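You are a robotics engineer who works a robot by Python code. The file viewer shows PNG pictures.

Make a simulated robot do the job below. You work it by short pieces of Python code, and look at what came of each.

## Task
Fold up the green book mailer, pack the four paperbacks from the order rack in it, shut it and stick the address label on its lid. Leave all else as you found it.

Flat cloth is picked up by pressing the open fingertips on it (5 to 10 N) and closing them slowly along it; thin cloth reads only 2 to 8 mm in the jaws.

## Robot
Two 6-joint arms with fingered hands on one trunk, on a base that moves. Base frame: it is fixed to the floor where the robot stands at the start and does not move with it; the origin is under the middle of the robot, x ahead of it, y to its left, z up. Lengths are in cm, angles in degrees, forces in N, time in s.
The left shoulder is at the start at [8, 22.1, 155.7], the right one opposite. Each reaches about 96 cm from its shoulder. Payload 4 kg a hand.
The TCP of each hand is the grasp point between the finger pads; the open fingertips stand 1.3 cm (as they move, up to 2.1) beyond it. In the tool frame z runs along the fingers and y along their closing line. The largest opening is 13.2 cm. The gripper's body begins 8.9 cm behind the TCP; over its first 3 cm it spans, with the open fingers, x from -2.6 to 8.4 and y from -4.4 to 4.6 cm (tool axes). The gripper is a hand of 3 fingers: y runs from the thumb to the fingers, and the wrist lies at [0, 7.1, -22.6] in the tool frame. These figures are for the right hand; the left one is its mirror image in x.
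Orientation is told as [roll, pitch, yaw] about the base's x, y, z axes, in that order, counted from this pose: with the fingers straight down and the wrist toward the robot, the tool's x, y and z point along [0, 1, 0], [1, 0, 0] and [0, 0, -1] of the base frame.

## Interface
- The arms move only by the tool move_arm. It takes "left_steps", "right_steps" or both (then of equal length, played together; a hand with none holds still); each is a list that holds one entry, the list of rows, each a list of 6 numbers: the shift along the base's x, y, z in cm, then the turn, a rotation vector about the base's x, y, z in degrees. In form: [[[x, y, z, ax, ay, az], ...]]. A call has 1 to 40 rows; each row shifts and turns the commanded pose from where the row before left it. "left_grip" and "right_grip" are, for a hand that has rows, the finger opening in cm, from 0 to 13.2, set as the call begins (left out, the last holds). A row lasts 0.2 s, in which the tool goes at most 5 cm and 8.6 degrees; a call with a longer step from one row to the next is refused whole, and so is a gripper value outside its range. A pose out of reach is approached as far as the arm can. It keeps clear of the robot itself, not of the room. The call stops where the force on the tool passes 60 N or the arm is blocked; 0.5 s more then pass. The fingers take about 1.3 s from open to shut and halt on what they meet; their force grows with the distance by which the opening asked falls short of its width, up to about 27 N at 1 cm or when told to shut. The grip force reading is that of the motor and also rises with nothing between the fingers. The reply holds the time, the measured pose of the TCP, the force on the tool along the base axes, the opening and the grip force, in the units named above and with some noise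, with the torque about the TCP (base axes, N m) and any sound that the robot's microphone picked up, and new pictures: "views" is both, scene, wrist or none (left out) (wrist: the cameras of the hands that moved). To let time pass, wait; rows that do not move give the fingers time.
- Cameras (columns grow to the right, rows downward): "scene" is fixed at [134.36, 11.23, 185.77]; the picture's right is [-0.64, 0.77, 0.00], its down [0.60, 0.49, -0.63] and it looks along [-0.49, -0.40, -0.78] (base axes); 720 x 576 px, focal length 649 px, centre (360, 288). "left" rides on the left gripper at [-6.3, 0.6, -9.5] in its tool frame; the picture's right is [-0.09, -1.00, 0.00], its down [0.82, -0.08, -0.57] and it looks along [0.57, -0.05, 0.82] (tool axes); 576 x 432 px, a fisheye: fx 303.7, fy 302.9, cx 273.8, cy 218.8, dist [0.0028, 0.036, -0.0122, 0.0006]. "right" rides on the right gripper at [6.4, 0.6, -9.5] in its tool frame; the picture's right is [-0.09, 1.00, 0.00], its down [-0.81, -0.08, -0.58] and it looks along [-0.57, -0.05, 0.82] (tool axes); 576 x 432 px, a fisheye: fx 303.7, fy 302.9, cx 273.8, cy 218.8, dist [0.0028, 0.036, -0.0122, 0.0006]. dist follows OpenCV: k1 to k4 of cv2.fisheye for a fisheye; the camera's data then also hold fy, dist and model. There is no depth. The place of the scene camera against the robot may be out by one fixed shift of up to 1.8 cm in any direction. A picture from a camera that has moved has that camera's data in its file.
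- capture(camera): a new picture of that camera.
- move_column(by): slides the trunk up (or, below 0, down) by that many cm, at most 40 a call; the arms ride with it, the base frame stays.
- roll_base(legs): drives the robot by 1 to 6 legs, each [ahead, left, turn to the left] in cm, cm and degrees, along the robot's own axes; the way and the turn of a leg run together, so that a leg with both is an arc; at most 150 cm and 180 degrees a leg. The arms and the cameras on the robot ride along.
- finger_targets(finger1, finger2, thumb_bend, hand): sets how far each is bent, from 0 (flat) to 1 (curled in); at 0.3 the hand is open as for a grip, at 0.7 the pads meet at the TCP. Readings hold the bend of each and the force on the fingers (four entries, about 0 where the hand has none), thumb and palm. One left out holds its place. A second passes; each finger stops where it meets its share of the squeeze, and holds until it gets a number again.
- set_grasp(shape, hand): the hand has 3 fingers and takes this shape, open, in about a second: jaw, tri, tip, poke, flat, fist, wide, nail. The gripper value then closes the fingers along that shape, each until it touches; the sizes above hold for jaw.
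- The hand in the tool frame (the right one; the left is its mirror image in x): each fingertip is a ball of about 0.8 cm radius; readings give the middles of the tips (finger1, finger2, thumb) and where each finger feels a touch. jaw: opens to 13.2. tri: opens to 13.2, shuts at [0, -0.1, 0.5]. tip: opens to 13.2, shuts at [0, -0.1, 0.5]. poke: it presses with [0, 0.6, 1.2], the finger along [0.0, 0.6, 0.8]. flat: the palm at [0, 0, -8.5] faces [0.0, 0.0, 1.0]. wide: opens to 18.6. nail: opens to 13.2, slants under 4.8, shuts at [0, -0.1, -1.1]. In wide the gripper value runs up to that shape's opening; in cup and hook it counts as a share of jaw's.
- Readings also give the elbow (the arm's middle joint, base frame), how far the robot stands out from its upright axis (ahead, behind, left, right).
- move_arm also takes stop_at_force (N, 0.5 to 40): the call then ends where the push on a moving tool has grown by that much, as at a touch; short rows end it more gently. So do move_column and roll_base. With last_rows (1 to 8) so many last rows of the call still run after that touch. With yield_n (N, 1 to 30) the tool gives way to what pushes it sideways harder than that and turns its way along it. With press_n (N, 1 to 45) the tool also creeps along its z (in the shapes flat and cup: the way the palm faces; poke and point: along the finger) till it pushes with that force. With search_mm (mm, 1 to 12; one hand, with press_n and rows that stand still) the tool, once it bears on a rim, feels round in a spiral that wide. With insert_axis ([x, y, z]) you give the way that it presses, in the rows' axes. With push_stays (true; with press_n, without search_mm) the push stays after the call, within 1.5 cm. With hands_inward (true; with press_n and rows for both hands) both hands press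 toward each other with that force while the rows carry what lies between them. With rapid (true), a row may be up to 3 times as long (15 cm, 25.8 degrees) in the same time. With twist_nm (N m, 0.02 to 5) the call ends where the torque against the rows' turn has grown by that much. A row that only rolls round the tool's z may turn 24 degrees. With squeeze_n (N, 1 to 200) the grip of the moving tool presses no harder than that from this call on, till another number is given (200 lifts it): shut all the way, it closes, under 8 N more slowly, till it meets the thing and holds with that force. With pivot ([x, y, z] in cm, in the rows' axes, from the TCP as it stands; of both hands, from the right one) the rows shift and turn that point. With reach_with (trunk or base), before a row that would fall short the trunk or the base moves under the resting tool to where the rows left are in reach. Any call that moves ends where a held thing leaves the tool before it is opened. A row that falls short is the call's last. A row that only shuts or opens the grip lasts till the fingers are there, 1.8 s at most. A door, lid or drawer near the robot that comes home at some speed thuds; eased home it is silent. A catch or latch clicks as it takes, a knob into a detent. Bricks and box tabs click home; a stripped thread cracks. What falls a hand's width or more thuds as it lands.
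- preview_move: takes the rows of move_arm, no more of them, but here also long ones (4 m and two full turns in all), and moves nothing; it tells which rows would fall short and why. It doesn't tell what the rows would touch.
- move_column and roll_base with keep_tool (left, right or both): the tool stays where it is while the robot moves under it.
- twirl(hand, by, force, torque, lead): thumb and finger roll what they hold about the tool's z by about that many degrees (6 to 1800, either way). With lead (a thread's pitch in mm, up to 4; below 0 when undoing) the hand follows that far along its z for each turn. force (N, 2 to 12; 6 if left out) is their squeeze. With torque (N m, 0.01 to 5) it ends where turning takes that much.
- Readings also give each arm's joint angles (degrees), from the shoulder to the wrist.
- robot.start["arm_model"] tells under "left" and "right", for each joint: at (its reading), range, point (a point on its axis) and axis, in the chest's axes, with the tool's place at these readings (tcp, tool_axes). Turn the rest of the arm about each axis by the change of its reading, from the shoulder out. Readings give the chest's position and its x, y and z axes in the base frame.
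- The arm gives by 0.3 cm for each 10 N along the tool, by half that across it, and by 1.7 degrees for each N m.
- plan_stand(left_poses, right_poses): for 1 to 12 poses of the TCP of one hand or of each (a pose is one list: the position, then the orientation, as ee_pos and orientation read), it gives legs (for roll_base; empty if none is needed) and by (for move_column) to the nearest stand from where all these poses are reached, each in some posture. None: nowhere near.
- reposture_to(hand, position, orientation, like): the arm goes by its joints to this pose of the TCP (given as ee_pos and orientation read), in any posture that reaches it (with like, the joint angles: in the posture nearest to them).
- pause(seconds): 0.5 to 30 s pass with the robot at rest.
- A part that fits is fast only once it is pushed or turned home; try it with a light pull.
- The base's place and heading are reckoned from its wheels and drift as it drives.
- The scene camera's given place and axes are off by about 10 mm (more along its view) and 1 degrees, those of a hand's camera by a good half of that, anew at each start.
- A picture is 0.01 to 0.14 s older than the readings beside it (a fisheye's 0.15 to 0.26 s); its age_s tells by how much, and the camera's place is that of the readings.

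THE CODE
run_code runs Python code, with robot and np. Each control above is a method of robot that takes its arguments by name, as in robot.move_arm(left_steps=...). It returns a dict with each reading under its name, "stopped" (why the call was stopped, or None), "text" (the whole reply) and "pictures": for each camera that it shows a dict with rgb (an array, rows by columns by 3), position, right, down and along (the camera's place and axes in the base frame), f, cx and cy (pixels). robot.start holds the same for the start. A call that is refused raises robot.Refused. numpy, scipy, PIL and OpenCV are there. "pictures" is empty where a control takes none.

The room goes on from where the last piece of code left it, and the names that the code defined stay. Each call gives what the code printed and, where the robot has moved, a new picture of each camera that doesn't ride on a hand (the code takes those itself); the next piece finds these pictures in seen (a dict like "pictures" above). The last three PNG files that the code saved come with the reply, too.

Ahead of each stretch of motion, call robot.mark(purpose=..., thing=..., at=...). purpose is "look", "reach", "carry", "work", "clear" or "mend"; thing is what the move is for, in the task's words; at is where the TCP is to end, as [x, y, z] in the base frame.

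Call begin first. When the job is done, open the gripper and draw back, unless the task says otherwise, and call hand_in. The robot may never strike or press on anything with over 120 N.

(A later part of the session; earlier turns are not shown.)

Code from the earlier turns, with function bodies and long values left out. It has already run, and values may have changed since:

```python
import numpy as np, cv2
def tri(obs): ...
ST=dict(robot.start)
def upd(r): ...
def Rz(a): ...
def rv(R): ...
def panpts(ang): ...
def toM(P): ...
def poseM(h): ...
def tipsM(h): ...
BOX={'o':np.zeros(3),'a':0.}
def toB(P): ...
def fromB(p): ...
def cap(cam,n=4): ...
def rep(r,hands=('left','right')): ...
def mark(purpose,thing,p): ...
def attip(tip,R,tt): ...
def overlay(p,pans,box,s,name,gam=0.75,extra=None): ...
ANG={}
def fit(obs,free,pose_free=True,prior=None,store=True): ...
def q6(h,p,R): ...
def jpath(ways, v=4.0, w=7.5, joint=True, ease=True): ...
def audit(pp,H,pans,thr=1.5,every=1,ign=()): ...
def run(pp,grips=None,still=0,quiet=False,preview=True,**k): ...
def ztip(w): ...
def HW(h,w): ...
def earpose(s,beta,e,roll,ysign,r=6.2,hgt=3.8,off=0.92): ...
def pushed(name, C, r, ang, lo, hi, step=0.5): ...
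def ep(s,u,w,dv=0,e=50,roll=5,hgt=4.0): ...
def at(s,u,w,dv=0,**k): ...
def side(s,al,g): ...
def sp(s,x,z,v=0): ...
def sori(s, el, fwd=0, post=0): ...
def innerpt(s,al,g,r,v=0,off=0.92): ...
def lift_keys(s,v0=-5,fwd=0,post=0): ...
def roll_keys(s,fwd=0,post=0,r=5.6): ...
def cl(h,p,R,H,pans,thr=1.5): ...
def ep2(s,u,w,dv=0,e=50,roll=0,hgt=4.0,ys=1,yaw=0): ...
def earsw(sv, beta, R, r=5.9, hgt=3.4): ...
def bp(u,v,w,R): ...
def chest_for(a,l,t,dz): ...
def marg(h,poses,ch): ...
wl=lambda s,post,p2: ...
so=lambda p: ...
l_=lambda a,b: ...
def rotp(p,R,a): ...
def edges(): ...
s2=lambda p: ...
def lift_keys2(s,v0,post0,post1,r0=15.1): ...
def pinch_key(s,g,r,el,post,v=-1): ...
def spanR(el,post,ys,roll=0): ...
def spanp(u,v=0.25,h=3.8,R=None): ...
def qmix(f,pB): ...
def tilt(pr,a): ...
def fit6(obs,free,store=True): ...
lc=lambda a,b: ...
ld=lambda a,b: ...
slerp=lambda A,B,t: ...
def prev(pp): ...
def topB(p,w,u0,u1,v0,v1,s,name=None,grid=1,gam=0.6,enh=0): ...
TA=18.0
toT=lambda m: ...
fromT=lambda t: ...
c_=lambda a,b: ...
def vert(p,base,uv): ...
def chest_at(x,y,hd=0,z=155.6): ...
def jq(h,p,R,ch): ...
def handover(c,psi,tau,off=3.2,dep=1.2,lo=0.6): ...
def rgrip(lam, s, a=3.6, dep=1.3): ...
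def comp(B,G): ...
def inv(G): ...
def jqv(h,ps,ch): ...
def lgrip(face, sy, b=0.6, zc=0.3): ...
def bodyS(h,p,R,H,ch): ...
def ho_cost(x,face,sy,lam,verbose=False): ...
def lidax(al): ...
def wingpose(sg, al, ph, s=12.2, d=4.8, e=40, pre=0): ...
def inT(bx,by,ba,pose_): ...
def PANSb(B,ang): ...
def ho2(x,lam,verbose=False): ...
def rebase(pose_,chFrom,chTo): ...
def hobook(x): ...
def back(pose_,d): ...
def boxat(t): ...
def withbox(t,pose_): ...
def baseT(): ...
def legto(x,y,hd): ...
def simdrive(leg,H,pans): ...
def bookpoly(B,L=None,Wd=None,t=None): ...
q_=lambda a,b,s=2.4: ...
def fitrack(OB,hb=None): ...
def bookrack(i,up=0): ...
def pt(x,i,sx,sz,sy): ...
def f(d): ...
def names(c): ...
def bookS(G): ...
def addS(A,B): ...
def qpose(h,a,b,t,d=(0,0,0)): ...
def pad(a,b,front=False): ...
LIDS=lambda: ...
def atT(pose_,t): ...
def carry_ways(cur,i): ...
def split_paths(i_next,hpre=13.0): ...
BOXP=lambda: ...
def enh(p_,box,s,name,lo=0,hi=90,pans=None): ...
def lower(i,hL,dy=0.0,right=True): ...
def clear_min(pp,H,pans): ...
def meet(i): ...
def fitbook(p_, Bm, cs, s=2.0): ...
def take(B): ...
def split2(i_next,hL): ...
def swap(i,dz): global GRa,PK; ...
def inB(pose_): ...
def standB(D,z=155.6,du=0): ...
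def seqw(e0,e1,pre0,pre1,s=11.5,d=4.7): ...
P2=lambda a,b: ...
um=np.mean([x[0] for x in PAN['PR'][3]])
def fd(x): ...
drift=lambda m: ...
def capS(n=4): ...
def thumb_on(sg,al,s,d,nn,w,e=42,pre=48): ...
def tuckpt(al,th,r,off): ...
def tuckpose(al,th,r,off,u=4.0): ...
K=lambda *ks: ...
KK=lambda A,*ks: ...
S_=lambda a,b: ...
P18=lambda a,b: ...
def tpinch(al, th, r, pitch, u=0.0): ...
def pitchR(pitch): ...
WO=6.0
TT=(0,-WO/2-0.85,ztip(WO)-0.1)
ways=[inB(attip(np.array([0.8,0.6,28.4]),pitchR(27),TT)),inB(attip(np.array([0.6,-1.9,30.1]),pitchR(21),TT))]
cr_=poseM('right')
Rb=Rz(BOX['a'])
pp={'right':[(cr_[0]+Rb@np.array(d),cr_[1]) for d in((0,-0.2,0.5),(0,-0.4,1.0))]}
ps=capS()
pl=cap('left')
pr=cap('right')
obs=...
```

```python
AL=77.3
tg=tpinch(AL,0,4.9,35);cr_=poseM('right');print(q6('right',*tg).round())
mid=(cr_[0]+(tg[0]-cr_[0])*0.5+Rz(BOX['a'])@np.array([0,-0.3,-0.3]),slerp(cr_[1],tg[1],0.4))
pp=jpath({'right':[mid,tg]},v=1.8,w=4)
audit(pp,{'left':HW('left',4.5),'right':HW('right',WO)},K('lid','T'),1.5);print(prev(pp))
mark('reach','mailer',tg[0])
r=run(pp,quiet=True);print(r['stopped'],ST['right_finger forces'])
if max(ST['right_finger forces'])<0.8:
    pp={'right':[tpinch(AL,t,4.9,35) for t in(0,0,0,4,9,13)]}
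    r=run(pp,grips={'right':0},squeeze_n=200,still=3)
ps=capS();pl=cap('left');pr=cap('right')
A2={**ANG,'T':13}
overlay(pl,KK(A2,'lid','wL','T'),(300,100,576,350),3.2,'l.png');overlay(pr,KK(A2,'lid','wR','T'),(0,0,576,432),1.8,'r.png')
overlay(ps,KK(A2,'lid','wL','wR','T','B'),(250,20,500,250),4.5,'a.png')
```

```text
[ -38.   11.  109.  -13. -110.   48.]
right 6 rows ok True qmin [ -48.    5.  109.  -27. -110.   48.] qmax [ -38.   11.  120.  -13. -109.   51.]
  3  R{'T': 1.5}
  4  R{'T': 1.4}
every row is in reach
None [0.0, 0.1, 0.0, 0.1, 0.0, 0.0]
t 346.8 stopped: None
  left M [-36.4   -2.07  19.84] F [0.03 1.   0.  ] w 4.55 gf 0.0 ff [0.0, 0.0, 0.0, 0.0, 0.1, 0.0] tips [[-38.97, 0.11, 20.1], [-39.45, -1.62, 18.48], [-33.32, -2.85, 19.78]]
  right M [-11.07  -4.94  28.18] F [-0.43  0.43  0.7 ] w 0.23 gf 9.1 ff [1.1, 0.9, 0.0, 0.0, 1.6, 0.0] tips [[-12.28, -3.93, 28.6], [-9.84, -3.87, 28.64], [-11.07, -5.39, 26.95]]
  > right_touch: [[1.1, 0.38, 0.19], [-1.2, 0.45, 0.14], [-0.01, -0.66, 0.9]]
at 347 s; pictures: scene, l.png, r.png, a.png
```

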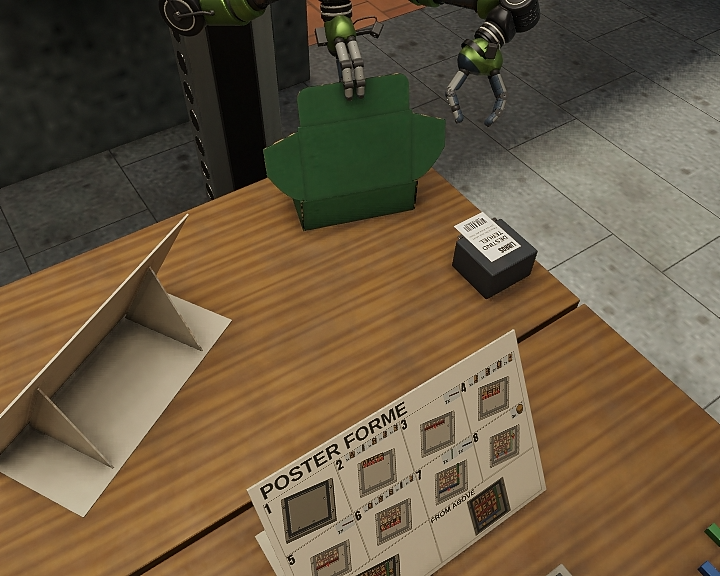

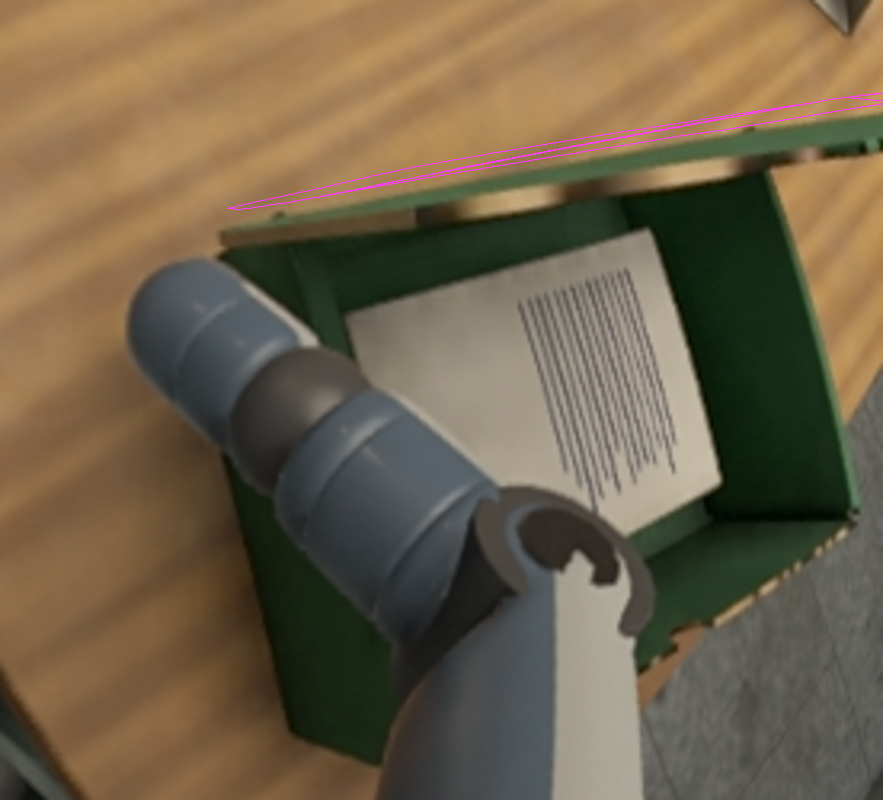

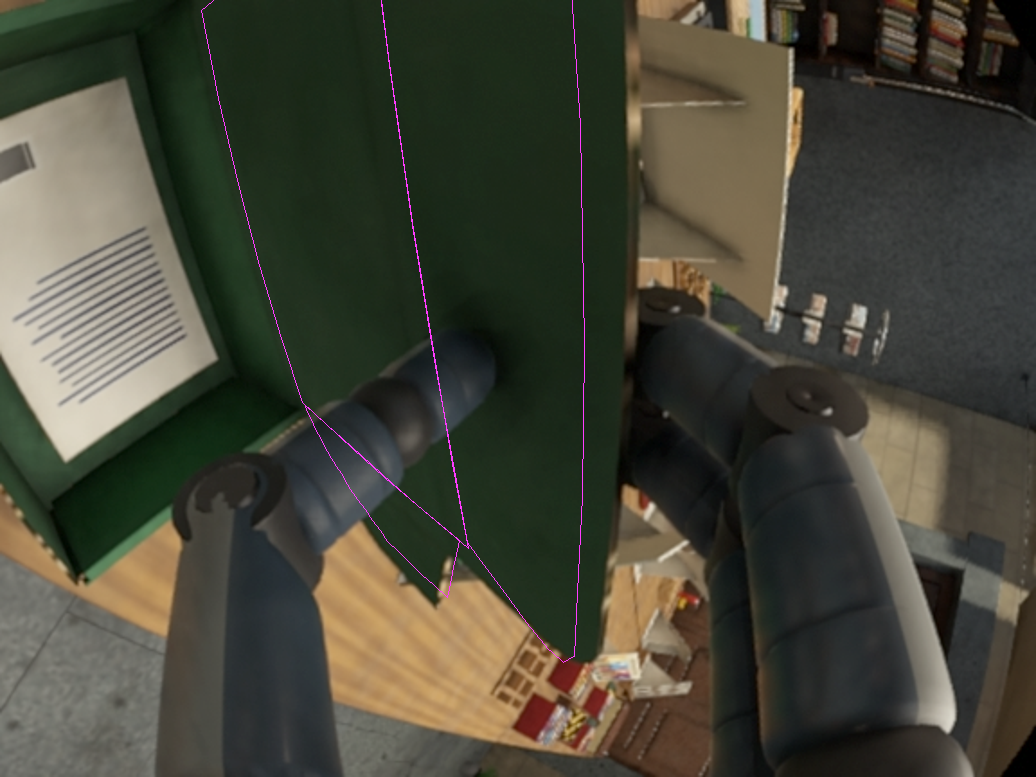

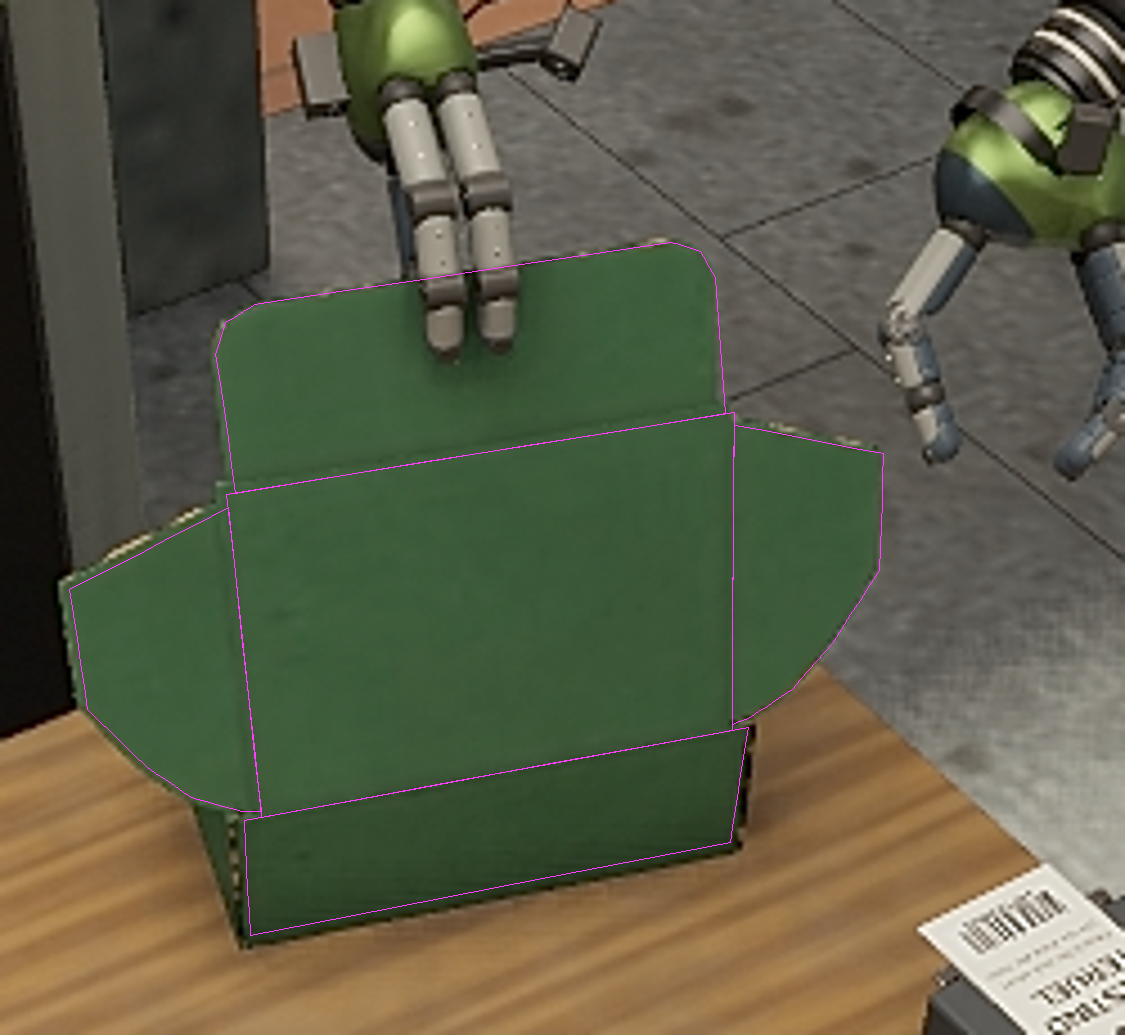

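```python
r=upd(robot.pause(seconds=0.6));rep(r,('right',));print(ST['right_fingertips'],ST['right_bend'],ST['right_wrist_torque'])
pr=cap('right');overlay(pr,KK(A2,'lid','wR','T'),(0,0,576,432),1.8,'r.png')
```

```text
t 347.4 stopped: None
  right M [-11.2   -4.86  28.03] F [-0.39  0.21 -0.1 ] w 0.51 gf 26.8 ff [9.8, 9.9, 0.2, 0.1, 20.5, 0.0] tips [[-12.35, -4.06, 28.33], [-9.95, -4.14, 28.4], [-11.22, -5.29, 27.13]]
  > right_touch: [[1.13, 0.33, 0.13], [-1.23, 0.22, 0.13], [0.08, -0.49, 0.69]]
[[1.16, 0.69, 0.46], [-1.24, 0.73, 0.4], [0.01, -0.98, 0.17]] [0.71, 0.71, 0.68] [-0.12, 0.08, 0.0]
at 347 s; pictures: scene, r.png
```

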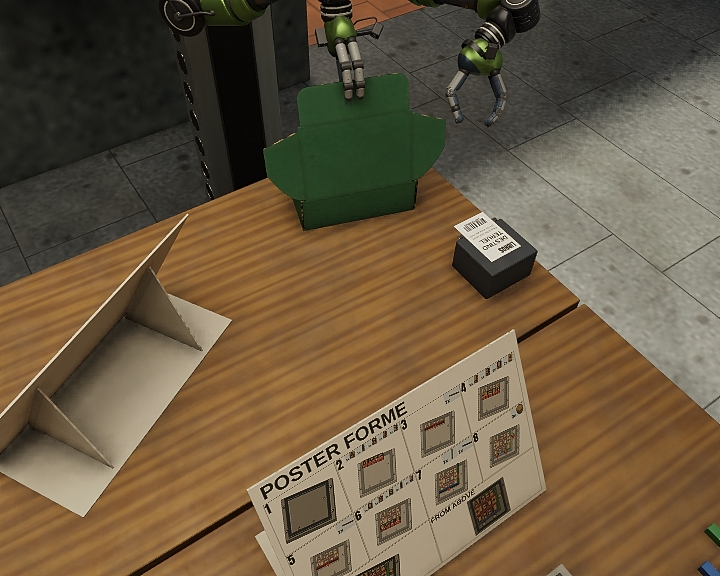

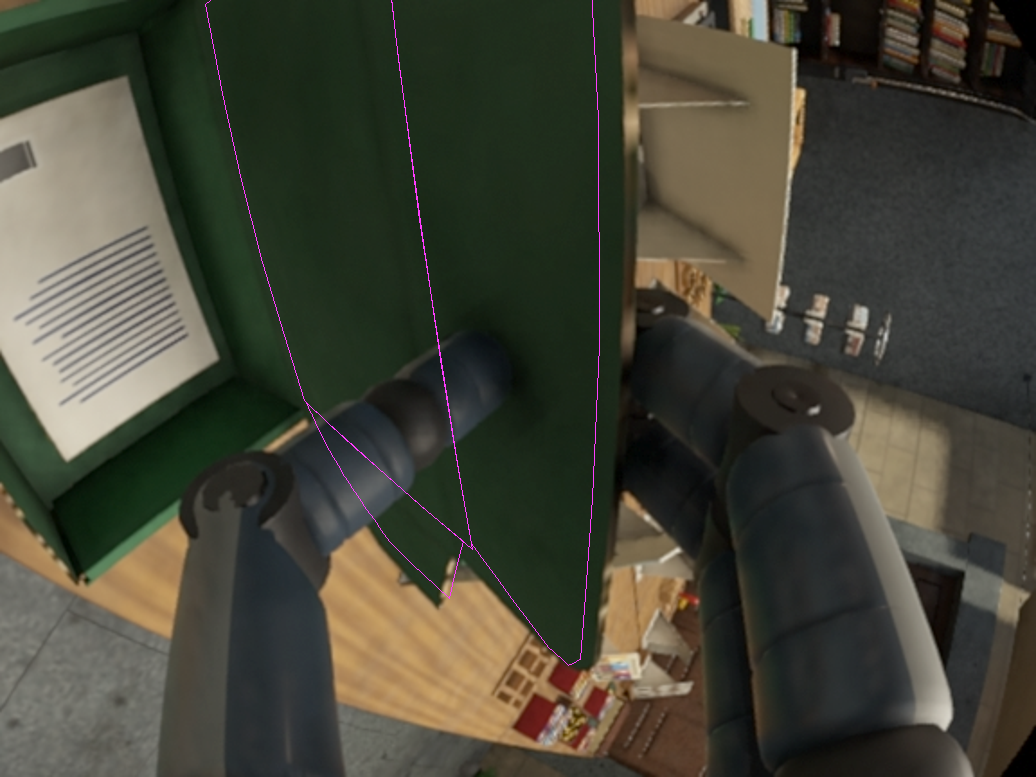

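```python
cr_=poseM('right');a_sq=TA+baseT()[2];da=a_sq-BOX['a'];print(da)
ts=(0.08,0.25,0.47,0.7,0.88,1.0,1.04)
pp={'right':[(BOX['o']+Rz(da*t)@(cr_[0]-BOX['o']),Rz(da*t)@cr_[1]) for t in ts]}
print(prev(pp),q6('right',*pp['right'][-1]).round())
mark('mend','mailer',pp['right'][-1][0])
r=run(pp,still=2);print(ST['right_wrist_torque'],ST['right_fingertips'])
BOX['a']=a_sq;ANG['T']=6;ANG['lid']=18.5
ps=capS();pl=cap('left');pr=cap('right')
overlay(pl,K('lid','wL','T','PL','PR'),(0,0,576,432),1.8,'l.png');overlay(pr,K('lid','wR','T','PR'),(0,0,576,432),1.8,'r.png')
overlay(ps,K('lid','wL','wR','T','B'),(250,20,500,250),4.5,'a.png')
```

```text
16.352971408078286
every row is in reach [ -36.    7.  114.   -9. -108.   31.]
t 349.5 stopped: None
  left M [-36.41  -2.07  19.83] F [ 0.31 -0.27  0.1 ] w 4.55 gf 0.1 ff [0.1, 0.1, 0.1, 0.0, 0.0, 0.0] tips [[-38.98, 0.12, 20.09], [-39.45, -1.61, 18.47], [-33.33, -2.84, 19.77]]
  right M [-12.02  -5.08  28.06] F [-1.87  0.4  -0.1 ] w 0.41 gf 27.5 ff [13.5, 8.8, 0.0, 0.0, 23.3, 0.1] tips [[-13.44, -4.6, 28.48], [-11.02, -4.17, 28.23], [-11.92, -5.49, 27.16]]
  > right_touch: [[1.14, 0.3, 0.23], [-1.07, 0.07, 0.1], [-0.14, -0.6, 0.77]]
[-0.23, 0.1, -0.15] [[1.23, 0.83, 0.45], [-1.21, 0.48, 0.4], [0.01, -0.98, 0.17]]
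at 350 s; pictures: scene, l.png, r.png, a.png
```

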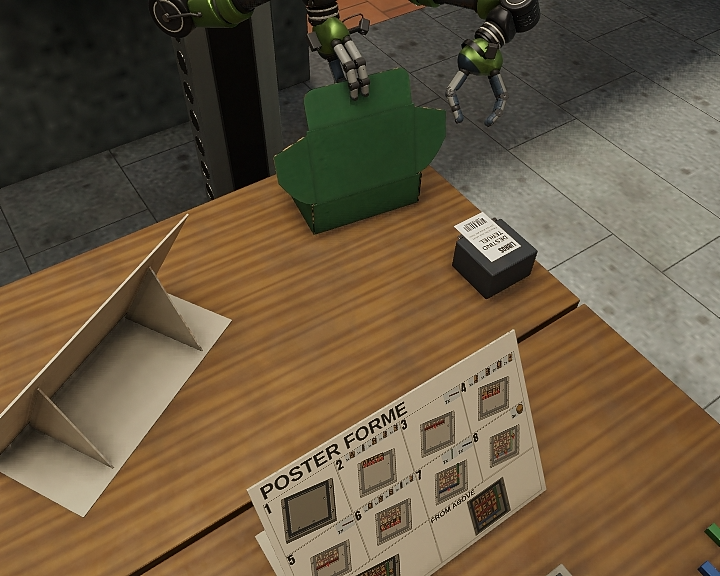

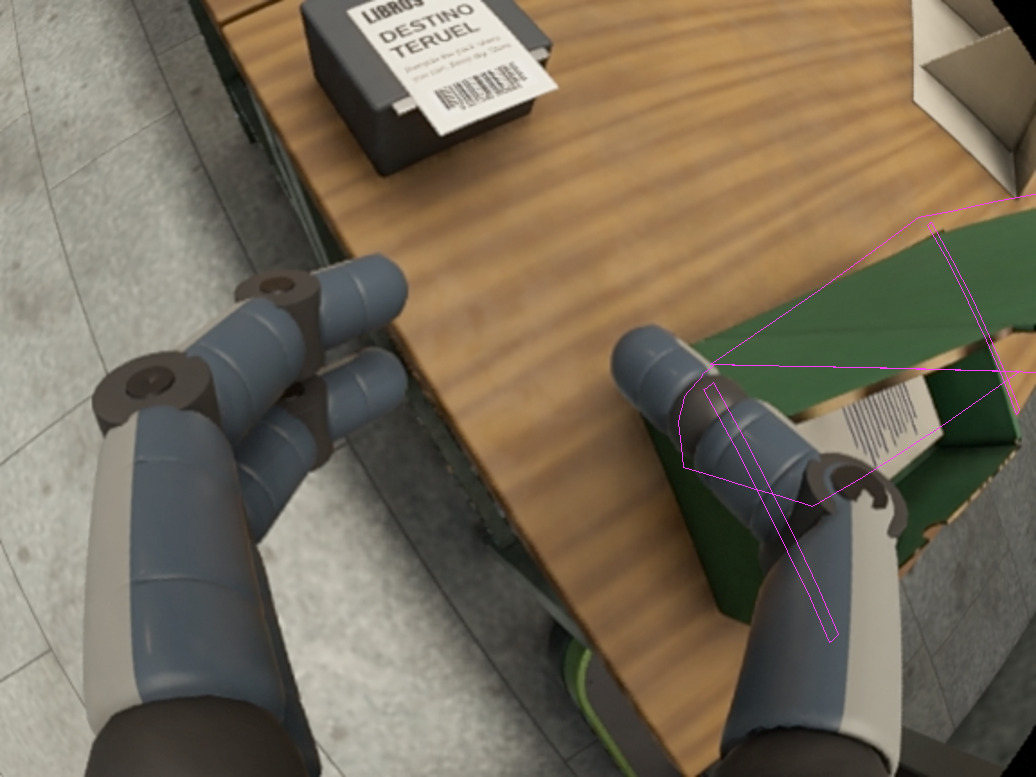

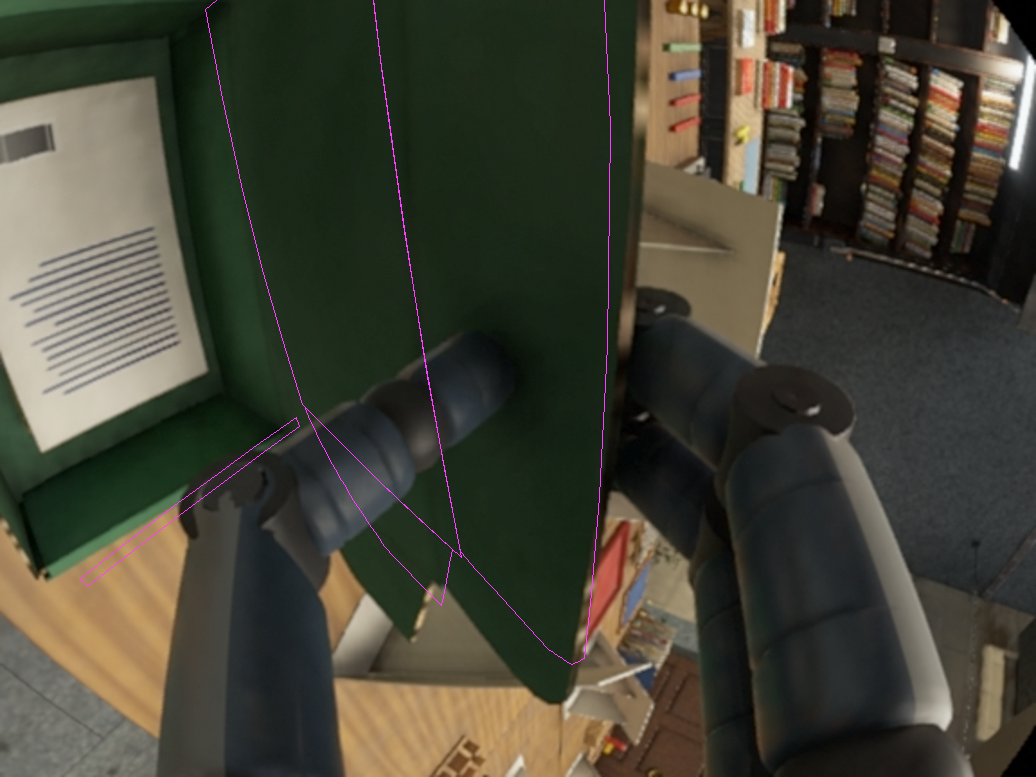

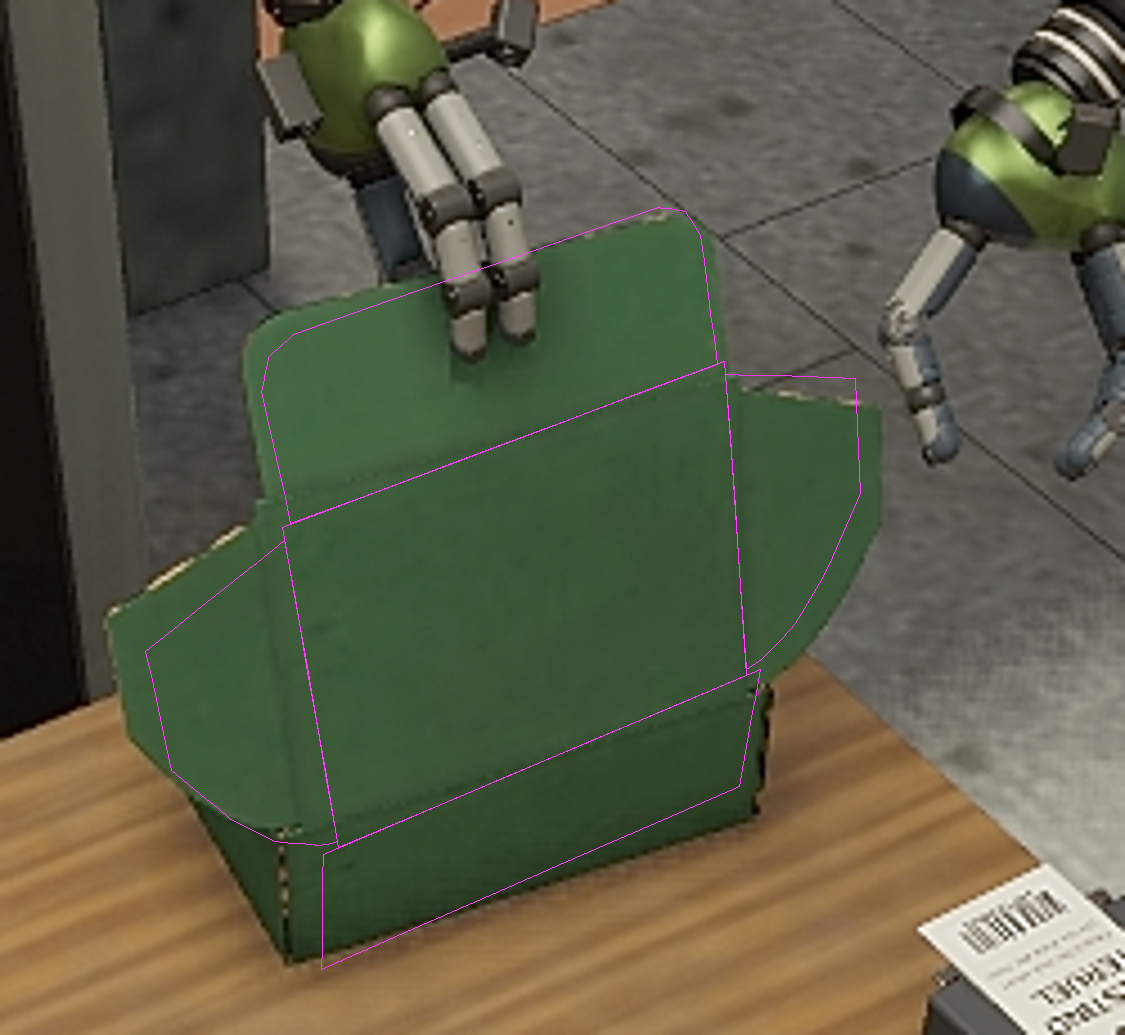

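```python
obs=[(ps,'base',(12.6,8.1),S_(289,966)),(ps,'base',(-12.5,8.1),S_(760,813)),(ps,'wR',(18.4,28.6),S_(107,614)),(ps,'wL',(-18.4,28.6),S_(880,409)),
(ps,'wR',(18.4,22.9),S_(128,736)),(ps,'wL',(-18.4,22.9),S_(880,526)),(ps,'T',(9.0,39.15),S_(282,315)),(ps,'T',(-9.0,39.15),S_(675,208)),(ps,'lid',(11.3,31.7),S_(257,502)),
(pr,'wR',(18.4,28.6),P18(413,642)),(pr,'PR',(um,-7.8),P18(45,575)),(pl,'PR',(um,-7.8),P18(1017,438))]
fit(obs,['lid','T']);da=a_sq-BOX['a'];print(da,toT(BOX['o']))
cr_=poseM('right');ts=(0.2,0.55,0.85,1.0)
pp={'right':[(BOX['o']+Rz(da*t)@(cr_[0]-BOX['o']),Rz(da*t)@cr_[1]) for t in ts]}
r=run(pp,still=2);print(ST['right_wrist_torque'],ST['right_fingertips'])
BOX['a']=a_sq
ps=capS();pl=cap('left');pr=cap('right')
overlay(pl,K('lid','wL','T','PL','PR'),(0,0,576,432),1.8,'l.png');overlay(pr,K('lid','wR','T','PR'),(0,0,576,432),1.8,'r.png')
overlay(ps,K('lid','wL','wR','T','B'),(250,20,500,250),4.5,'a.png')
```

```text
box [-11.63  -7.31   7.26] {'lid': (21.1, 1.2), 'T': (3.2, 3.9)} res [1.7 0.6 1.3 0.4 1.9 0.4 0.2 2.6 0.6 2.9 0.7 0.6]
8.02906931623816 [21.95 16.52  0.03]
t 351.3 stopped: None
  left M [-36.42  -2.07  19.83] F [0.6  0.54 0.4 ] w 4.55 gf 0.0 ff [0.1, 0.1, 0.0, 0.1, 0.0, 0.0] tips [[-38.98, 0.11, 20.09], [-39.46, -1.62, 18.47], [-33.33, -2.85, 19.77]]
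  right M [-12.26  -5.12  27.97] F [-1.3  -0.05  0.2 ] w 0.41 gf 27.4 ff [14.4, 8.7, 0.0, 0.1, 24.4, 0.0] tips [[-13.7, -4.91, 28.2], [-11.4, -4.08, 28.13], [-12.09, -5.53, 27.08]]
  > right_touch: [[1.11, 0.3, 0.27], [-1.14, 0.08, 0.08], [-0.2, -0.59, 0.68]]
[-0.17, 0.07, -0.13] [[1.23, 0.64, 0.5], [-1.21, 0.48, 0.4], [0.01, -0.98, 0.17]]
at 351 s; pictures: scene, l.png, r.png, a.png
```

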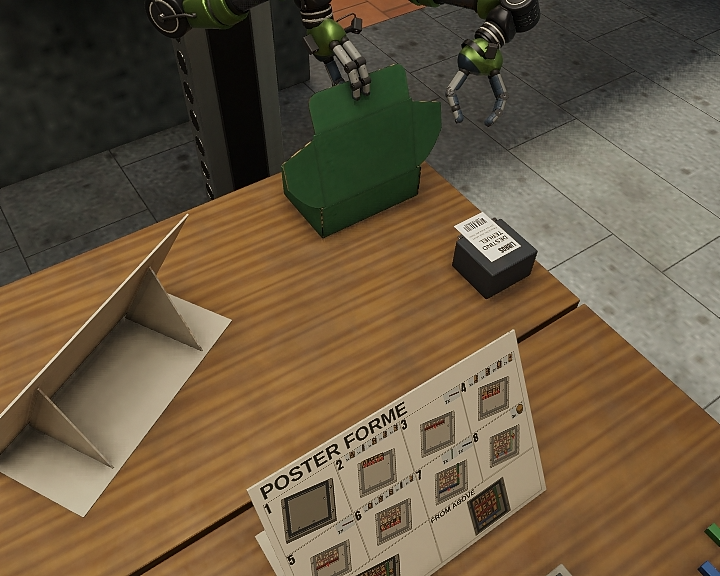

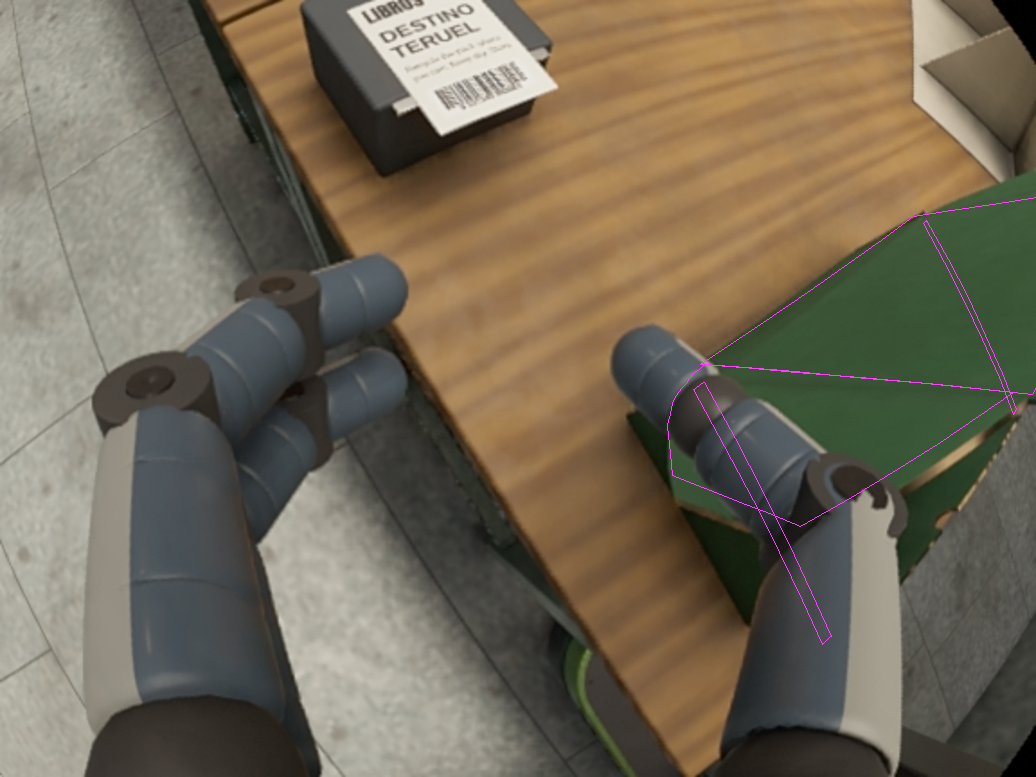

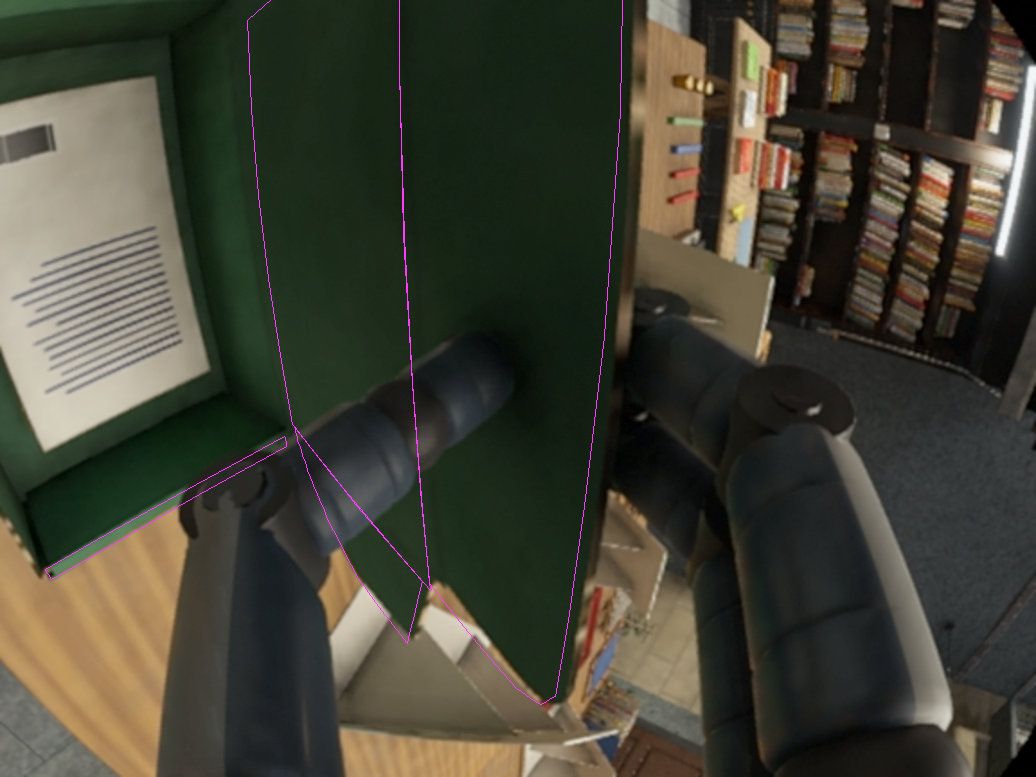

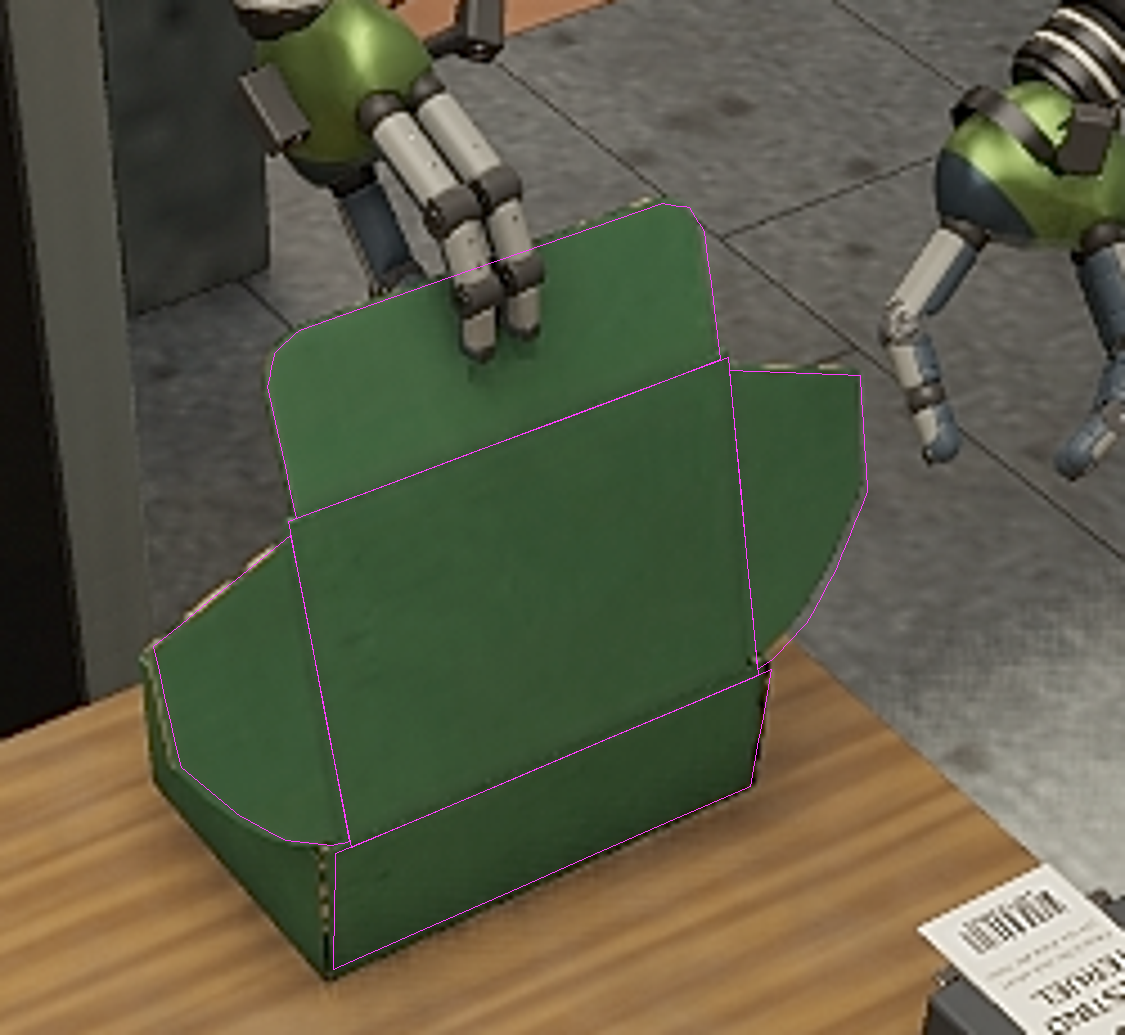

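```python
BOX['o']=fromB((0.15,-0.1,0))
tm=toB(tipsM('right')[:2].mean(0)*0.5+tipsM('right')[2]*0.5);print(tm,np.hypot(tm[1]-8.6,tm[2]-7.98),np.degrees(np.arctan2(tm[2]-7.98,8.6-tm[1])))
U0=tm[0];RP=4.85
def tfold(th):
    al=np.interp(th,[5,50],[74.3,79]);pitch=np.interp(th,[5,50,100],[35,12,-12]);yw=np.interp(th,[5,40],[8.5,1.5])
    return inB(attip(tuckpt(al,th,RP,0)+np.array([U0,0,0]),Rz(yw)@pitchR(pitch),(0,-0.15,0.3)))
print(tfold(5)[0]-poseM('right')[0],rv(tfold(5)[1]@poseM('right')[1].T))
pp={'right':[tfold(t) for t in(9,16,24,32,40,48,55)]};print(prev({'right':pp['right']+[tfold(t) for t in(65,75,85,95,100,105)]}),q6('right',*tfold(100)).round())
mark('work','mailer',tfold(100)[0])
r=run(pp);print(ST['right_wrist_torque'],ST['right_fingertips'])
A2={**ANG,'T':55,'lid':94.3-79}
ps=capS();pl=cap('left');pr=cap('right')
overlay(pl,KK(A2,'lid','wL','T','PL','PR'),(0,0,576,432),1.8,'l.png');overlay(pr,KK(A2,'lid','wR','T','PR'),(0,0,576,432),1.8,'r.png')
overlay(ps,KK(A2,'lid','wL','wR','T','B'),(250,20,500,250),4.5,'a.png')
```

```text
[-0.21  2.5  27.59] 20.538615183527643 72.72207402969764
[-0.03  0.1  -0.02] [ 0.73  0.32 -0.2 ]
every row is in reach [-47.  -9.  93. -58. -48.  73.]
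t 353.4 stopped: None
  left M [-36.31  -2.25  19.75] F [-0.27 -0.31  0.1 ] w 4.55 gf 0.1 ff [0.1, 0.1, 0.0, 0.0, 0.0, 0.0] tips [[-38.87, -0.07, 20.02], [-39.35, -1.8, 18.39], [-33.22, -3.03, 19.69]]
  right M [-11.68  -6.76  26.19] F [ 2.12 -3.04  9.  ] w 0.5 gf 27.4 ff [14.8, 12.5, 0.0, 0.0, 23.5, 0.1] tips [[-12.96, -6.65, 26.92], [-10.69, -5.8, 26.89], [-11.66, -6.7, 25.46]]
  > right_touch: [[1.2, 0.42, 0.29], [-1.22, 0.37, 0.2], [0.02, -0.32, 0.52]]
[-0.08, 0.08, -0.01] [[1.19, 0.79, 0.36], [-1.23, 0.78, 0.51], [-0.04, -0.72, 0.16]]
at 353 s; pictures: scene, l.png, r.png, a.png
```

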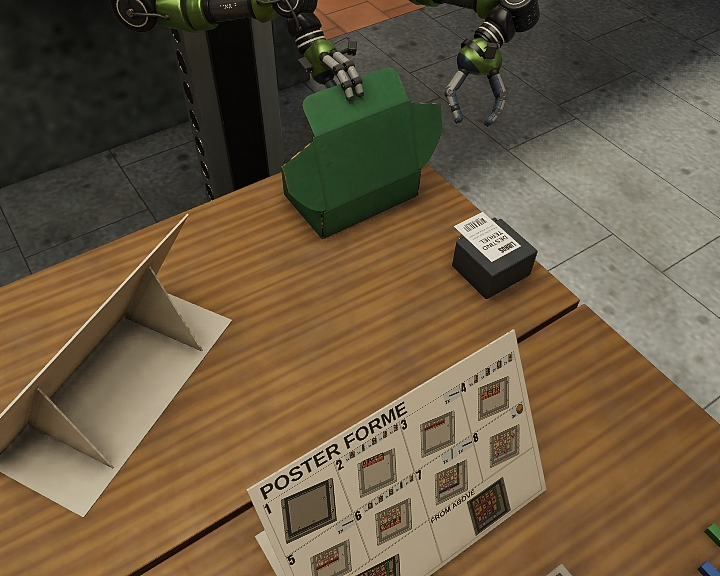

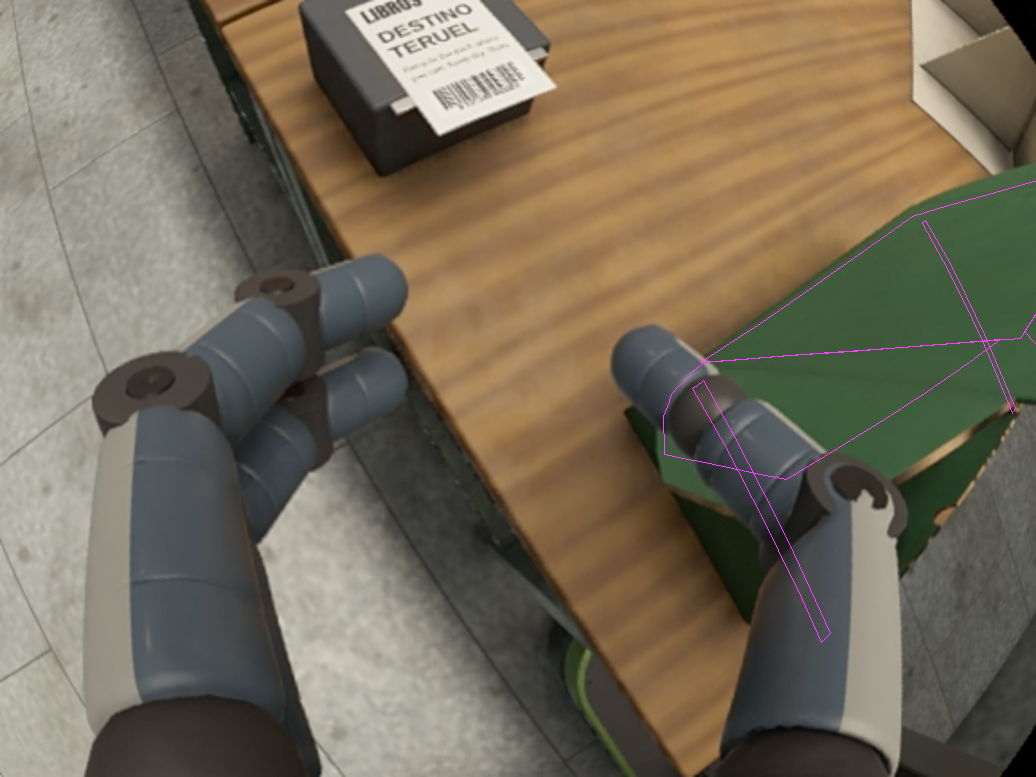

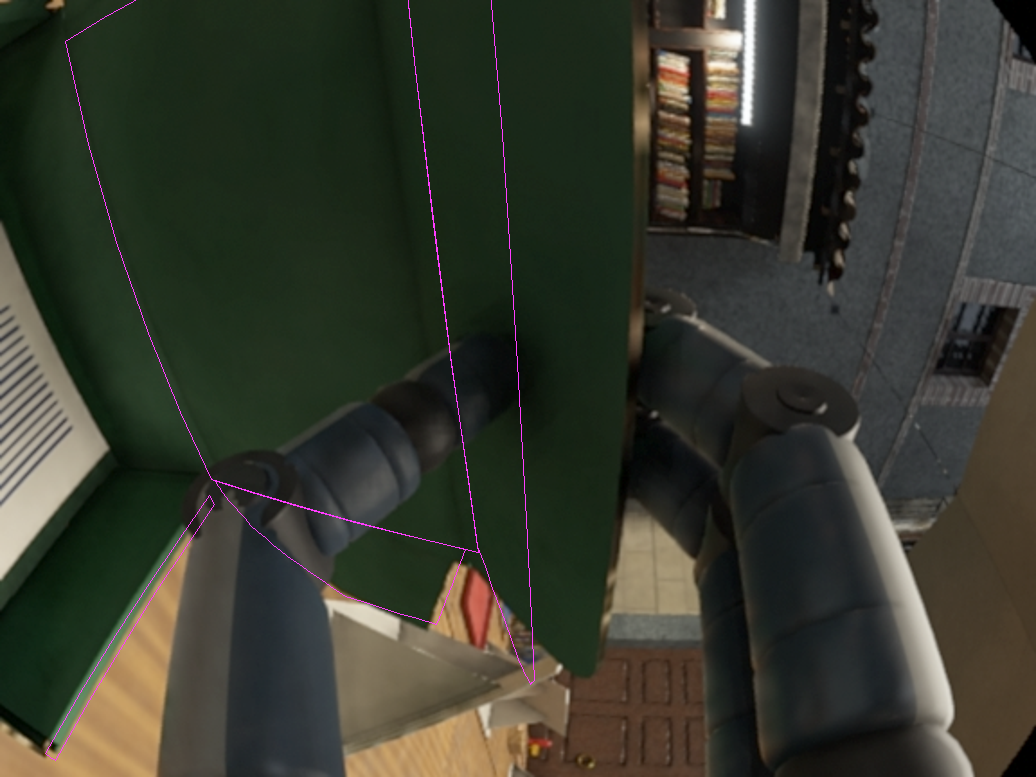

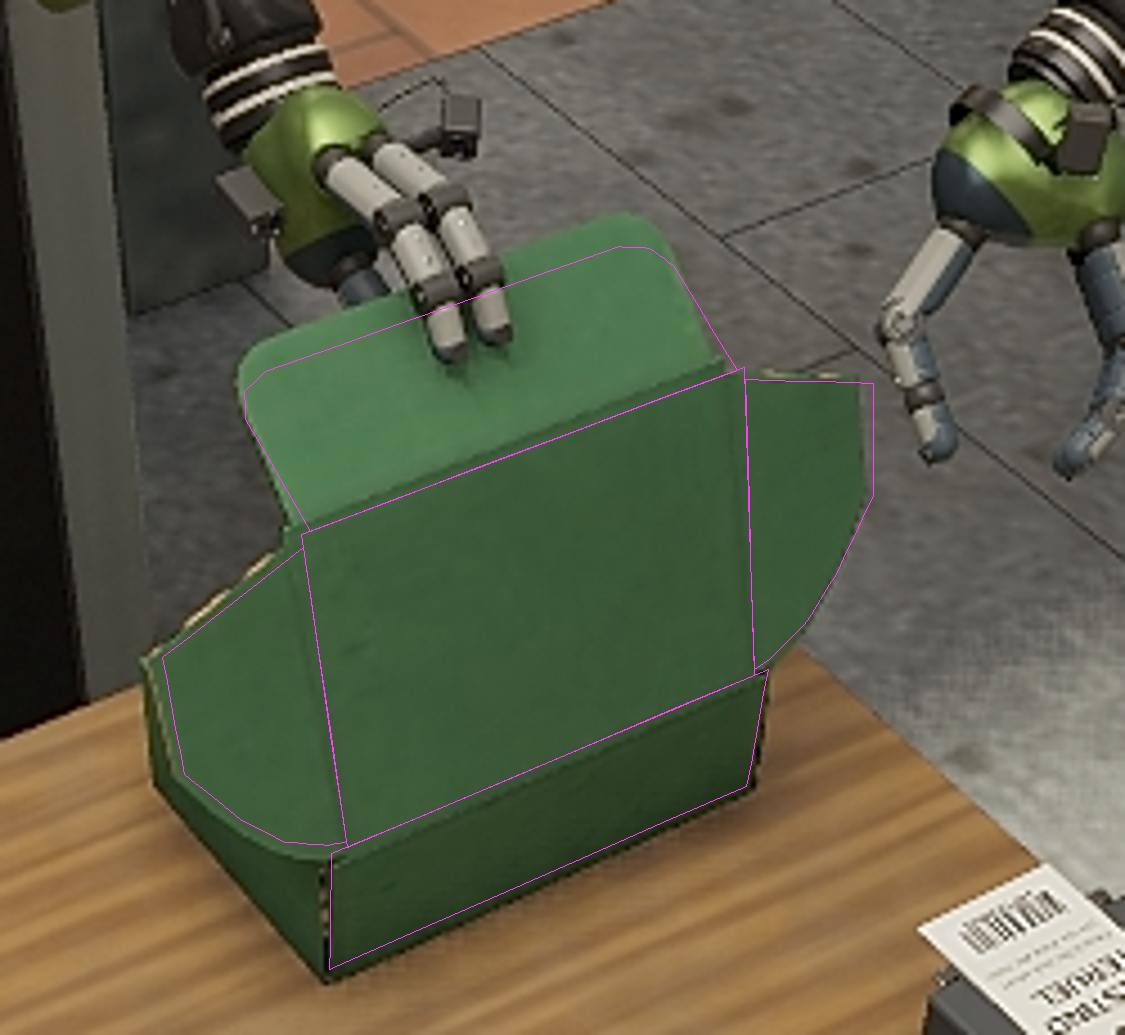

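```python
cr_=poseM('right');dlt=tfold(55)[0]-cr_[0];print(dlt)
pp={'right':[(tfold(t)[0]-dlt,tfold(t)[1]) for t in(61,69,77,85,92,98,103)]}
r=run(pp);print(ST['right_wrist_torque'],ST['right_fingertips'])
A2={**ANG,'T':90,'lid':94.3-77}
ps=capS();pl=cap('left');pr=cap('right')
overlay(pl,KK(A2,'lid','wL','T','PL','PR'),(0,0,576,432),1.8,'l.png');overlay(pr,KK(A2,'lid','wR','T','PR'),(0,0,576,432),1.8,'r.png')
overlay(ps,KK(A2,'lid','wL','wR','T','B'),(250,20,500,250),4.5,'a.png')
```

```text
[-0.21  0.21 -0.6 ]
t 355.1 stopped: None
  left M [-36.32  -2.22  19.76] F [-0.08 -0.06  0.2 ] w 4.55 gf 0.0 ff [0.0, 0.1, 0.1, 0.1, 0.0, 0.0] tips [[-38.88, -0.03, 20.03], [-39.36, -1.77, 18.4], [-33.23, -3.0, 19.7]]
  right M [-11.65  -6.76  22.15] F [ 3.16 -1.21  6.  ] w 0.36 gf 26.6 ff [14.1, 12.9, 0.0, 0.0, 20.3, 0.0] tips [[-12.84, -6.97, 22.74], [-10.57, -6.16, 22.85], [-11.84, -6.36, 21.41]]
  > right_touch: [[1.19, 0.06, 0.47], [-1.26, 0.05, 0.37], [-0.08, -0.25, 0.19]]
[0.14, -0.01, -0.01] [[1.2, 0.54, 0.26], [-1.2, 0.63, 0.4], [0.07, -0.82, 0.27]]
at 355 s; pictures: scene, l.png, r.png, a.png
```

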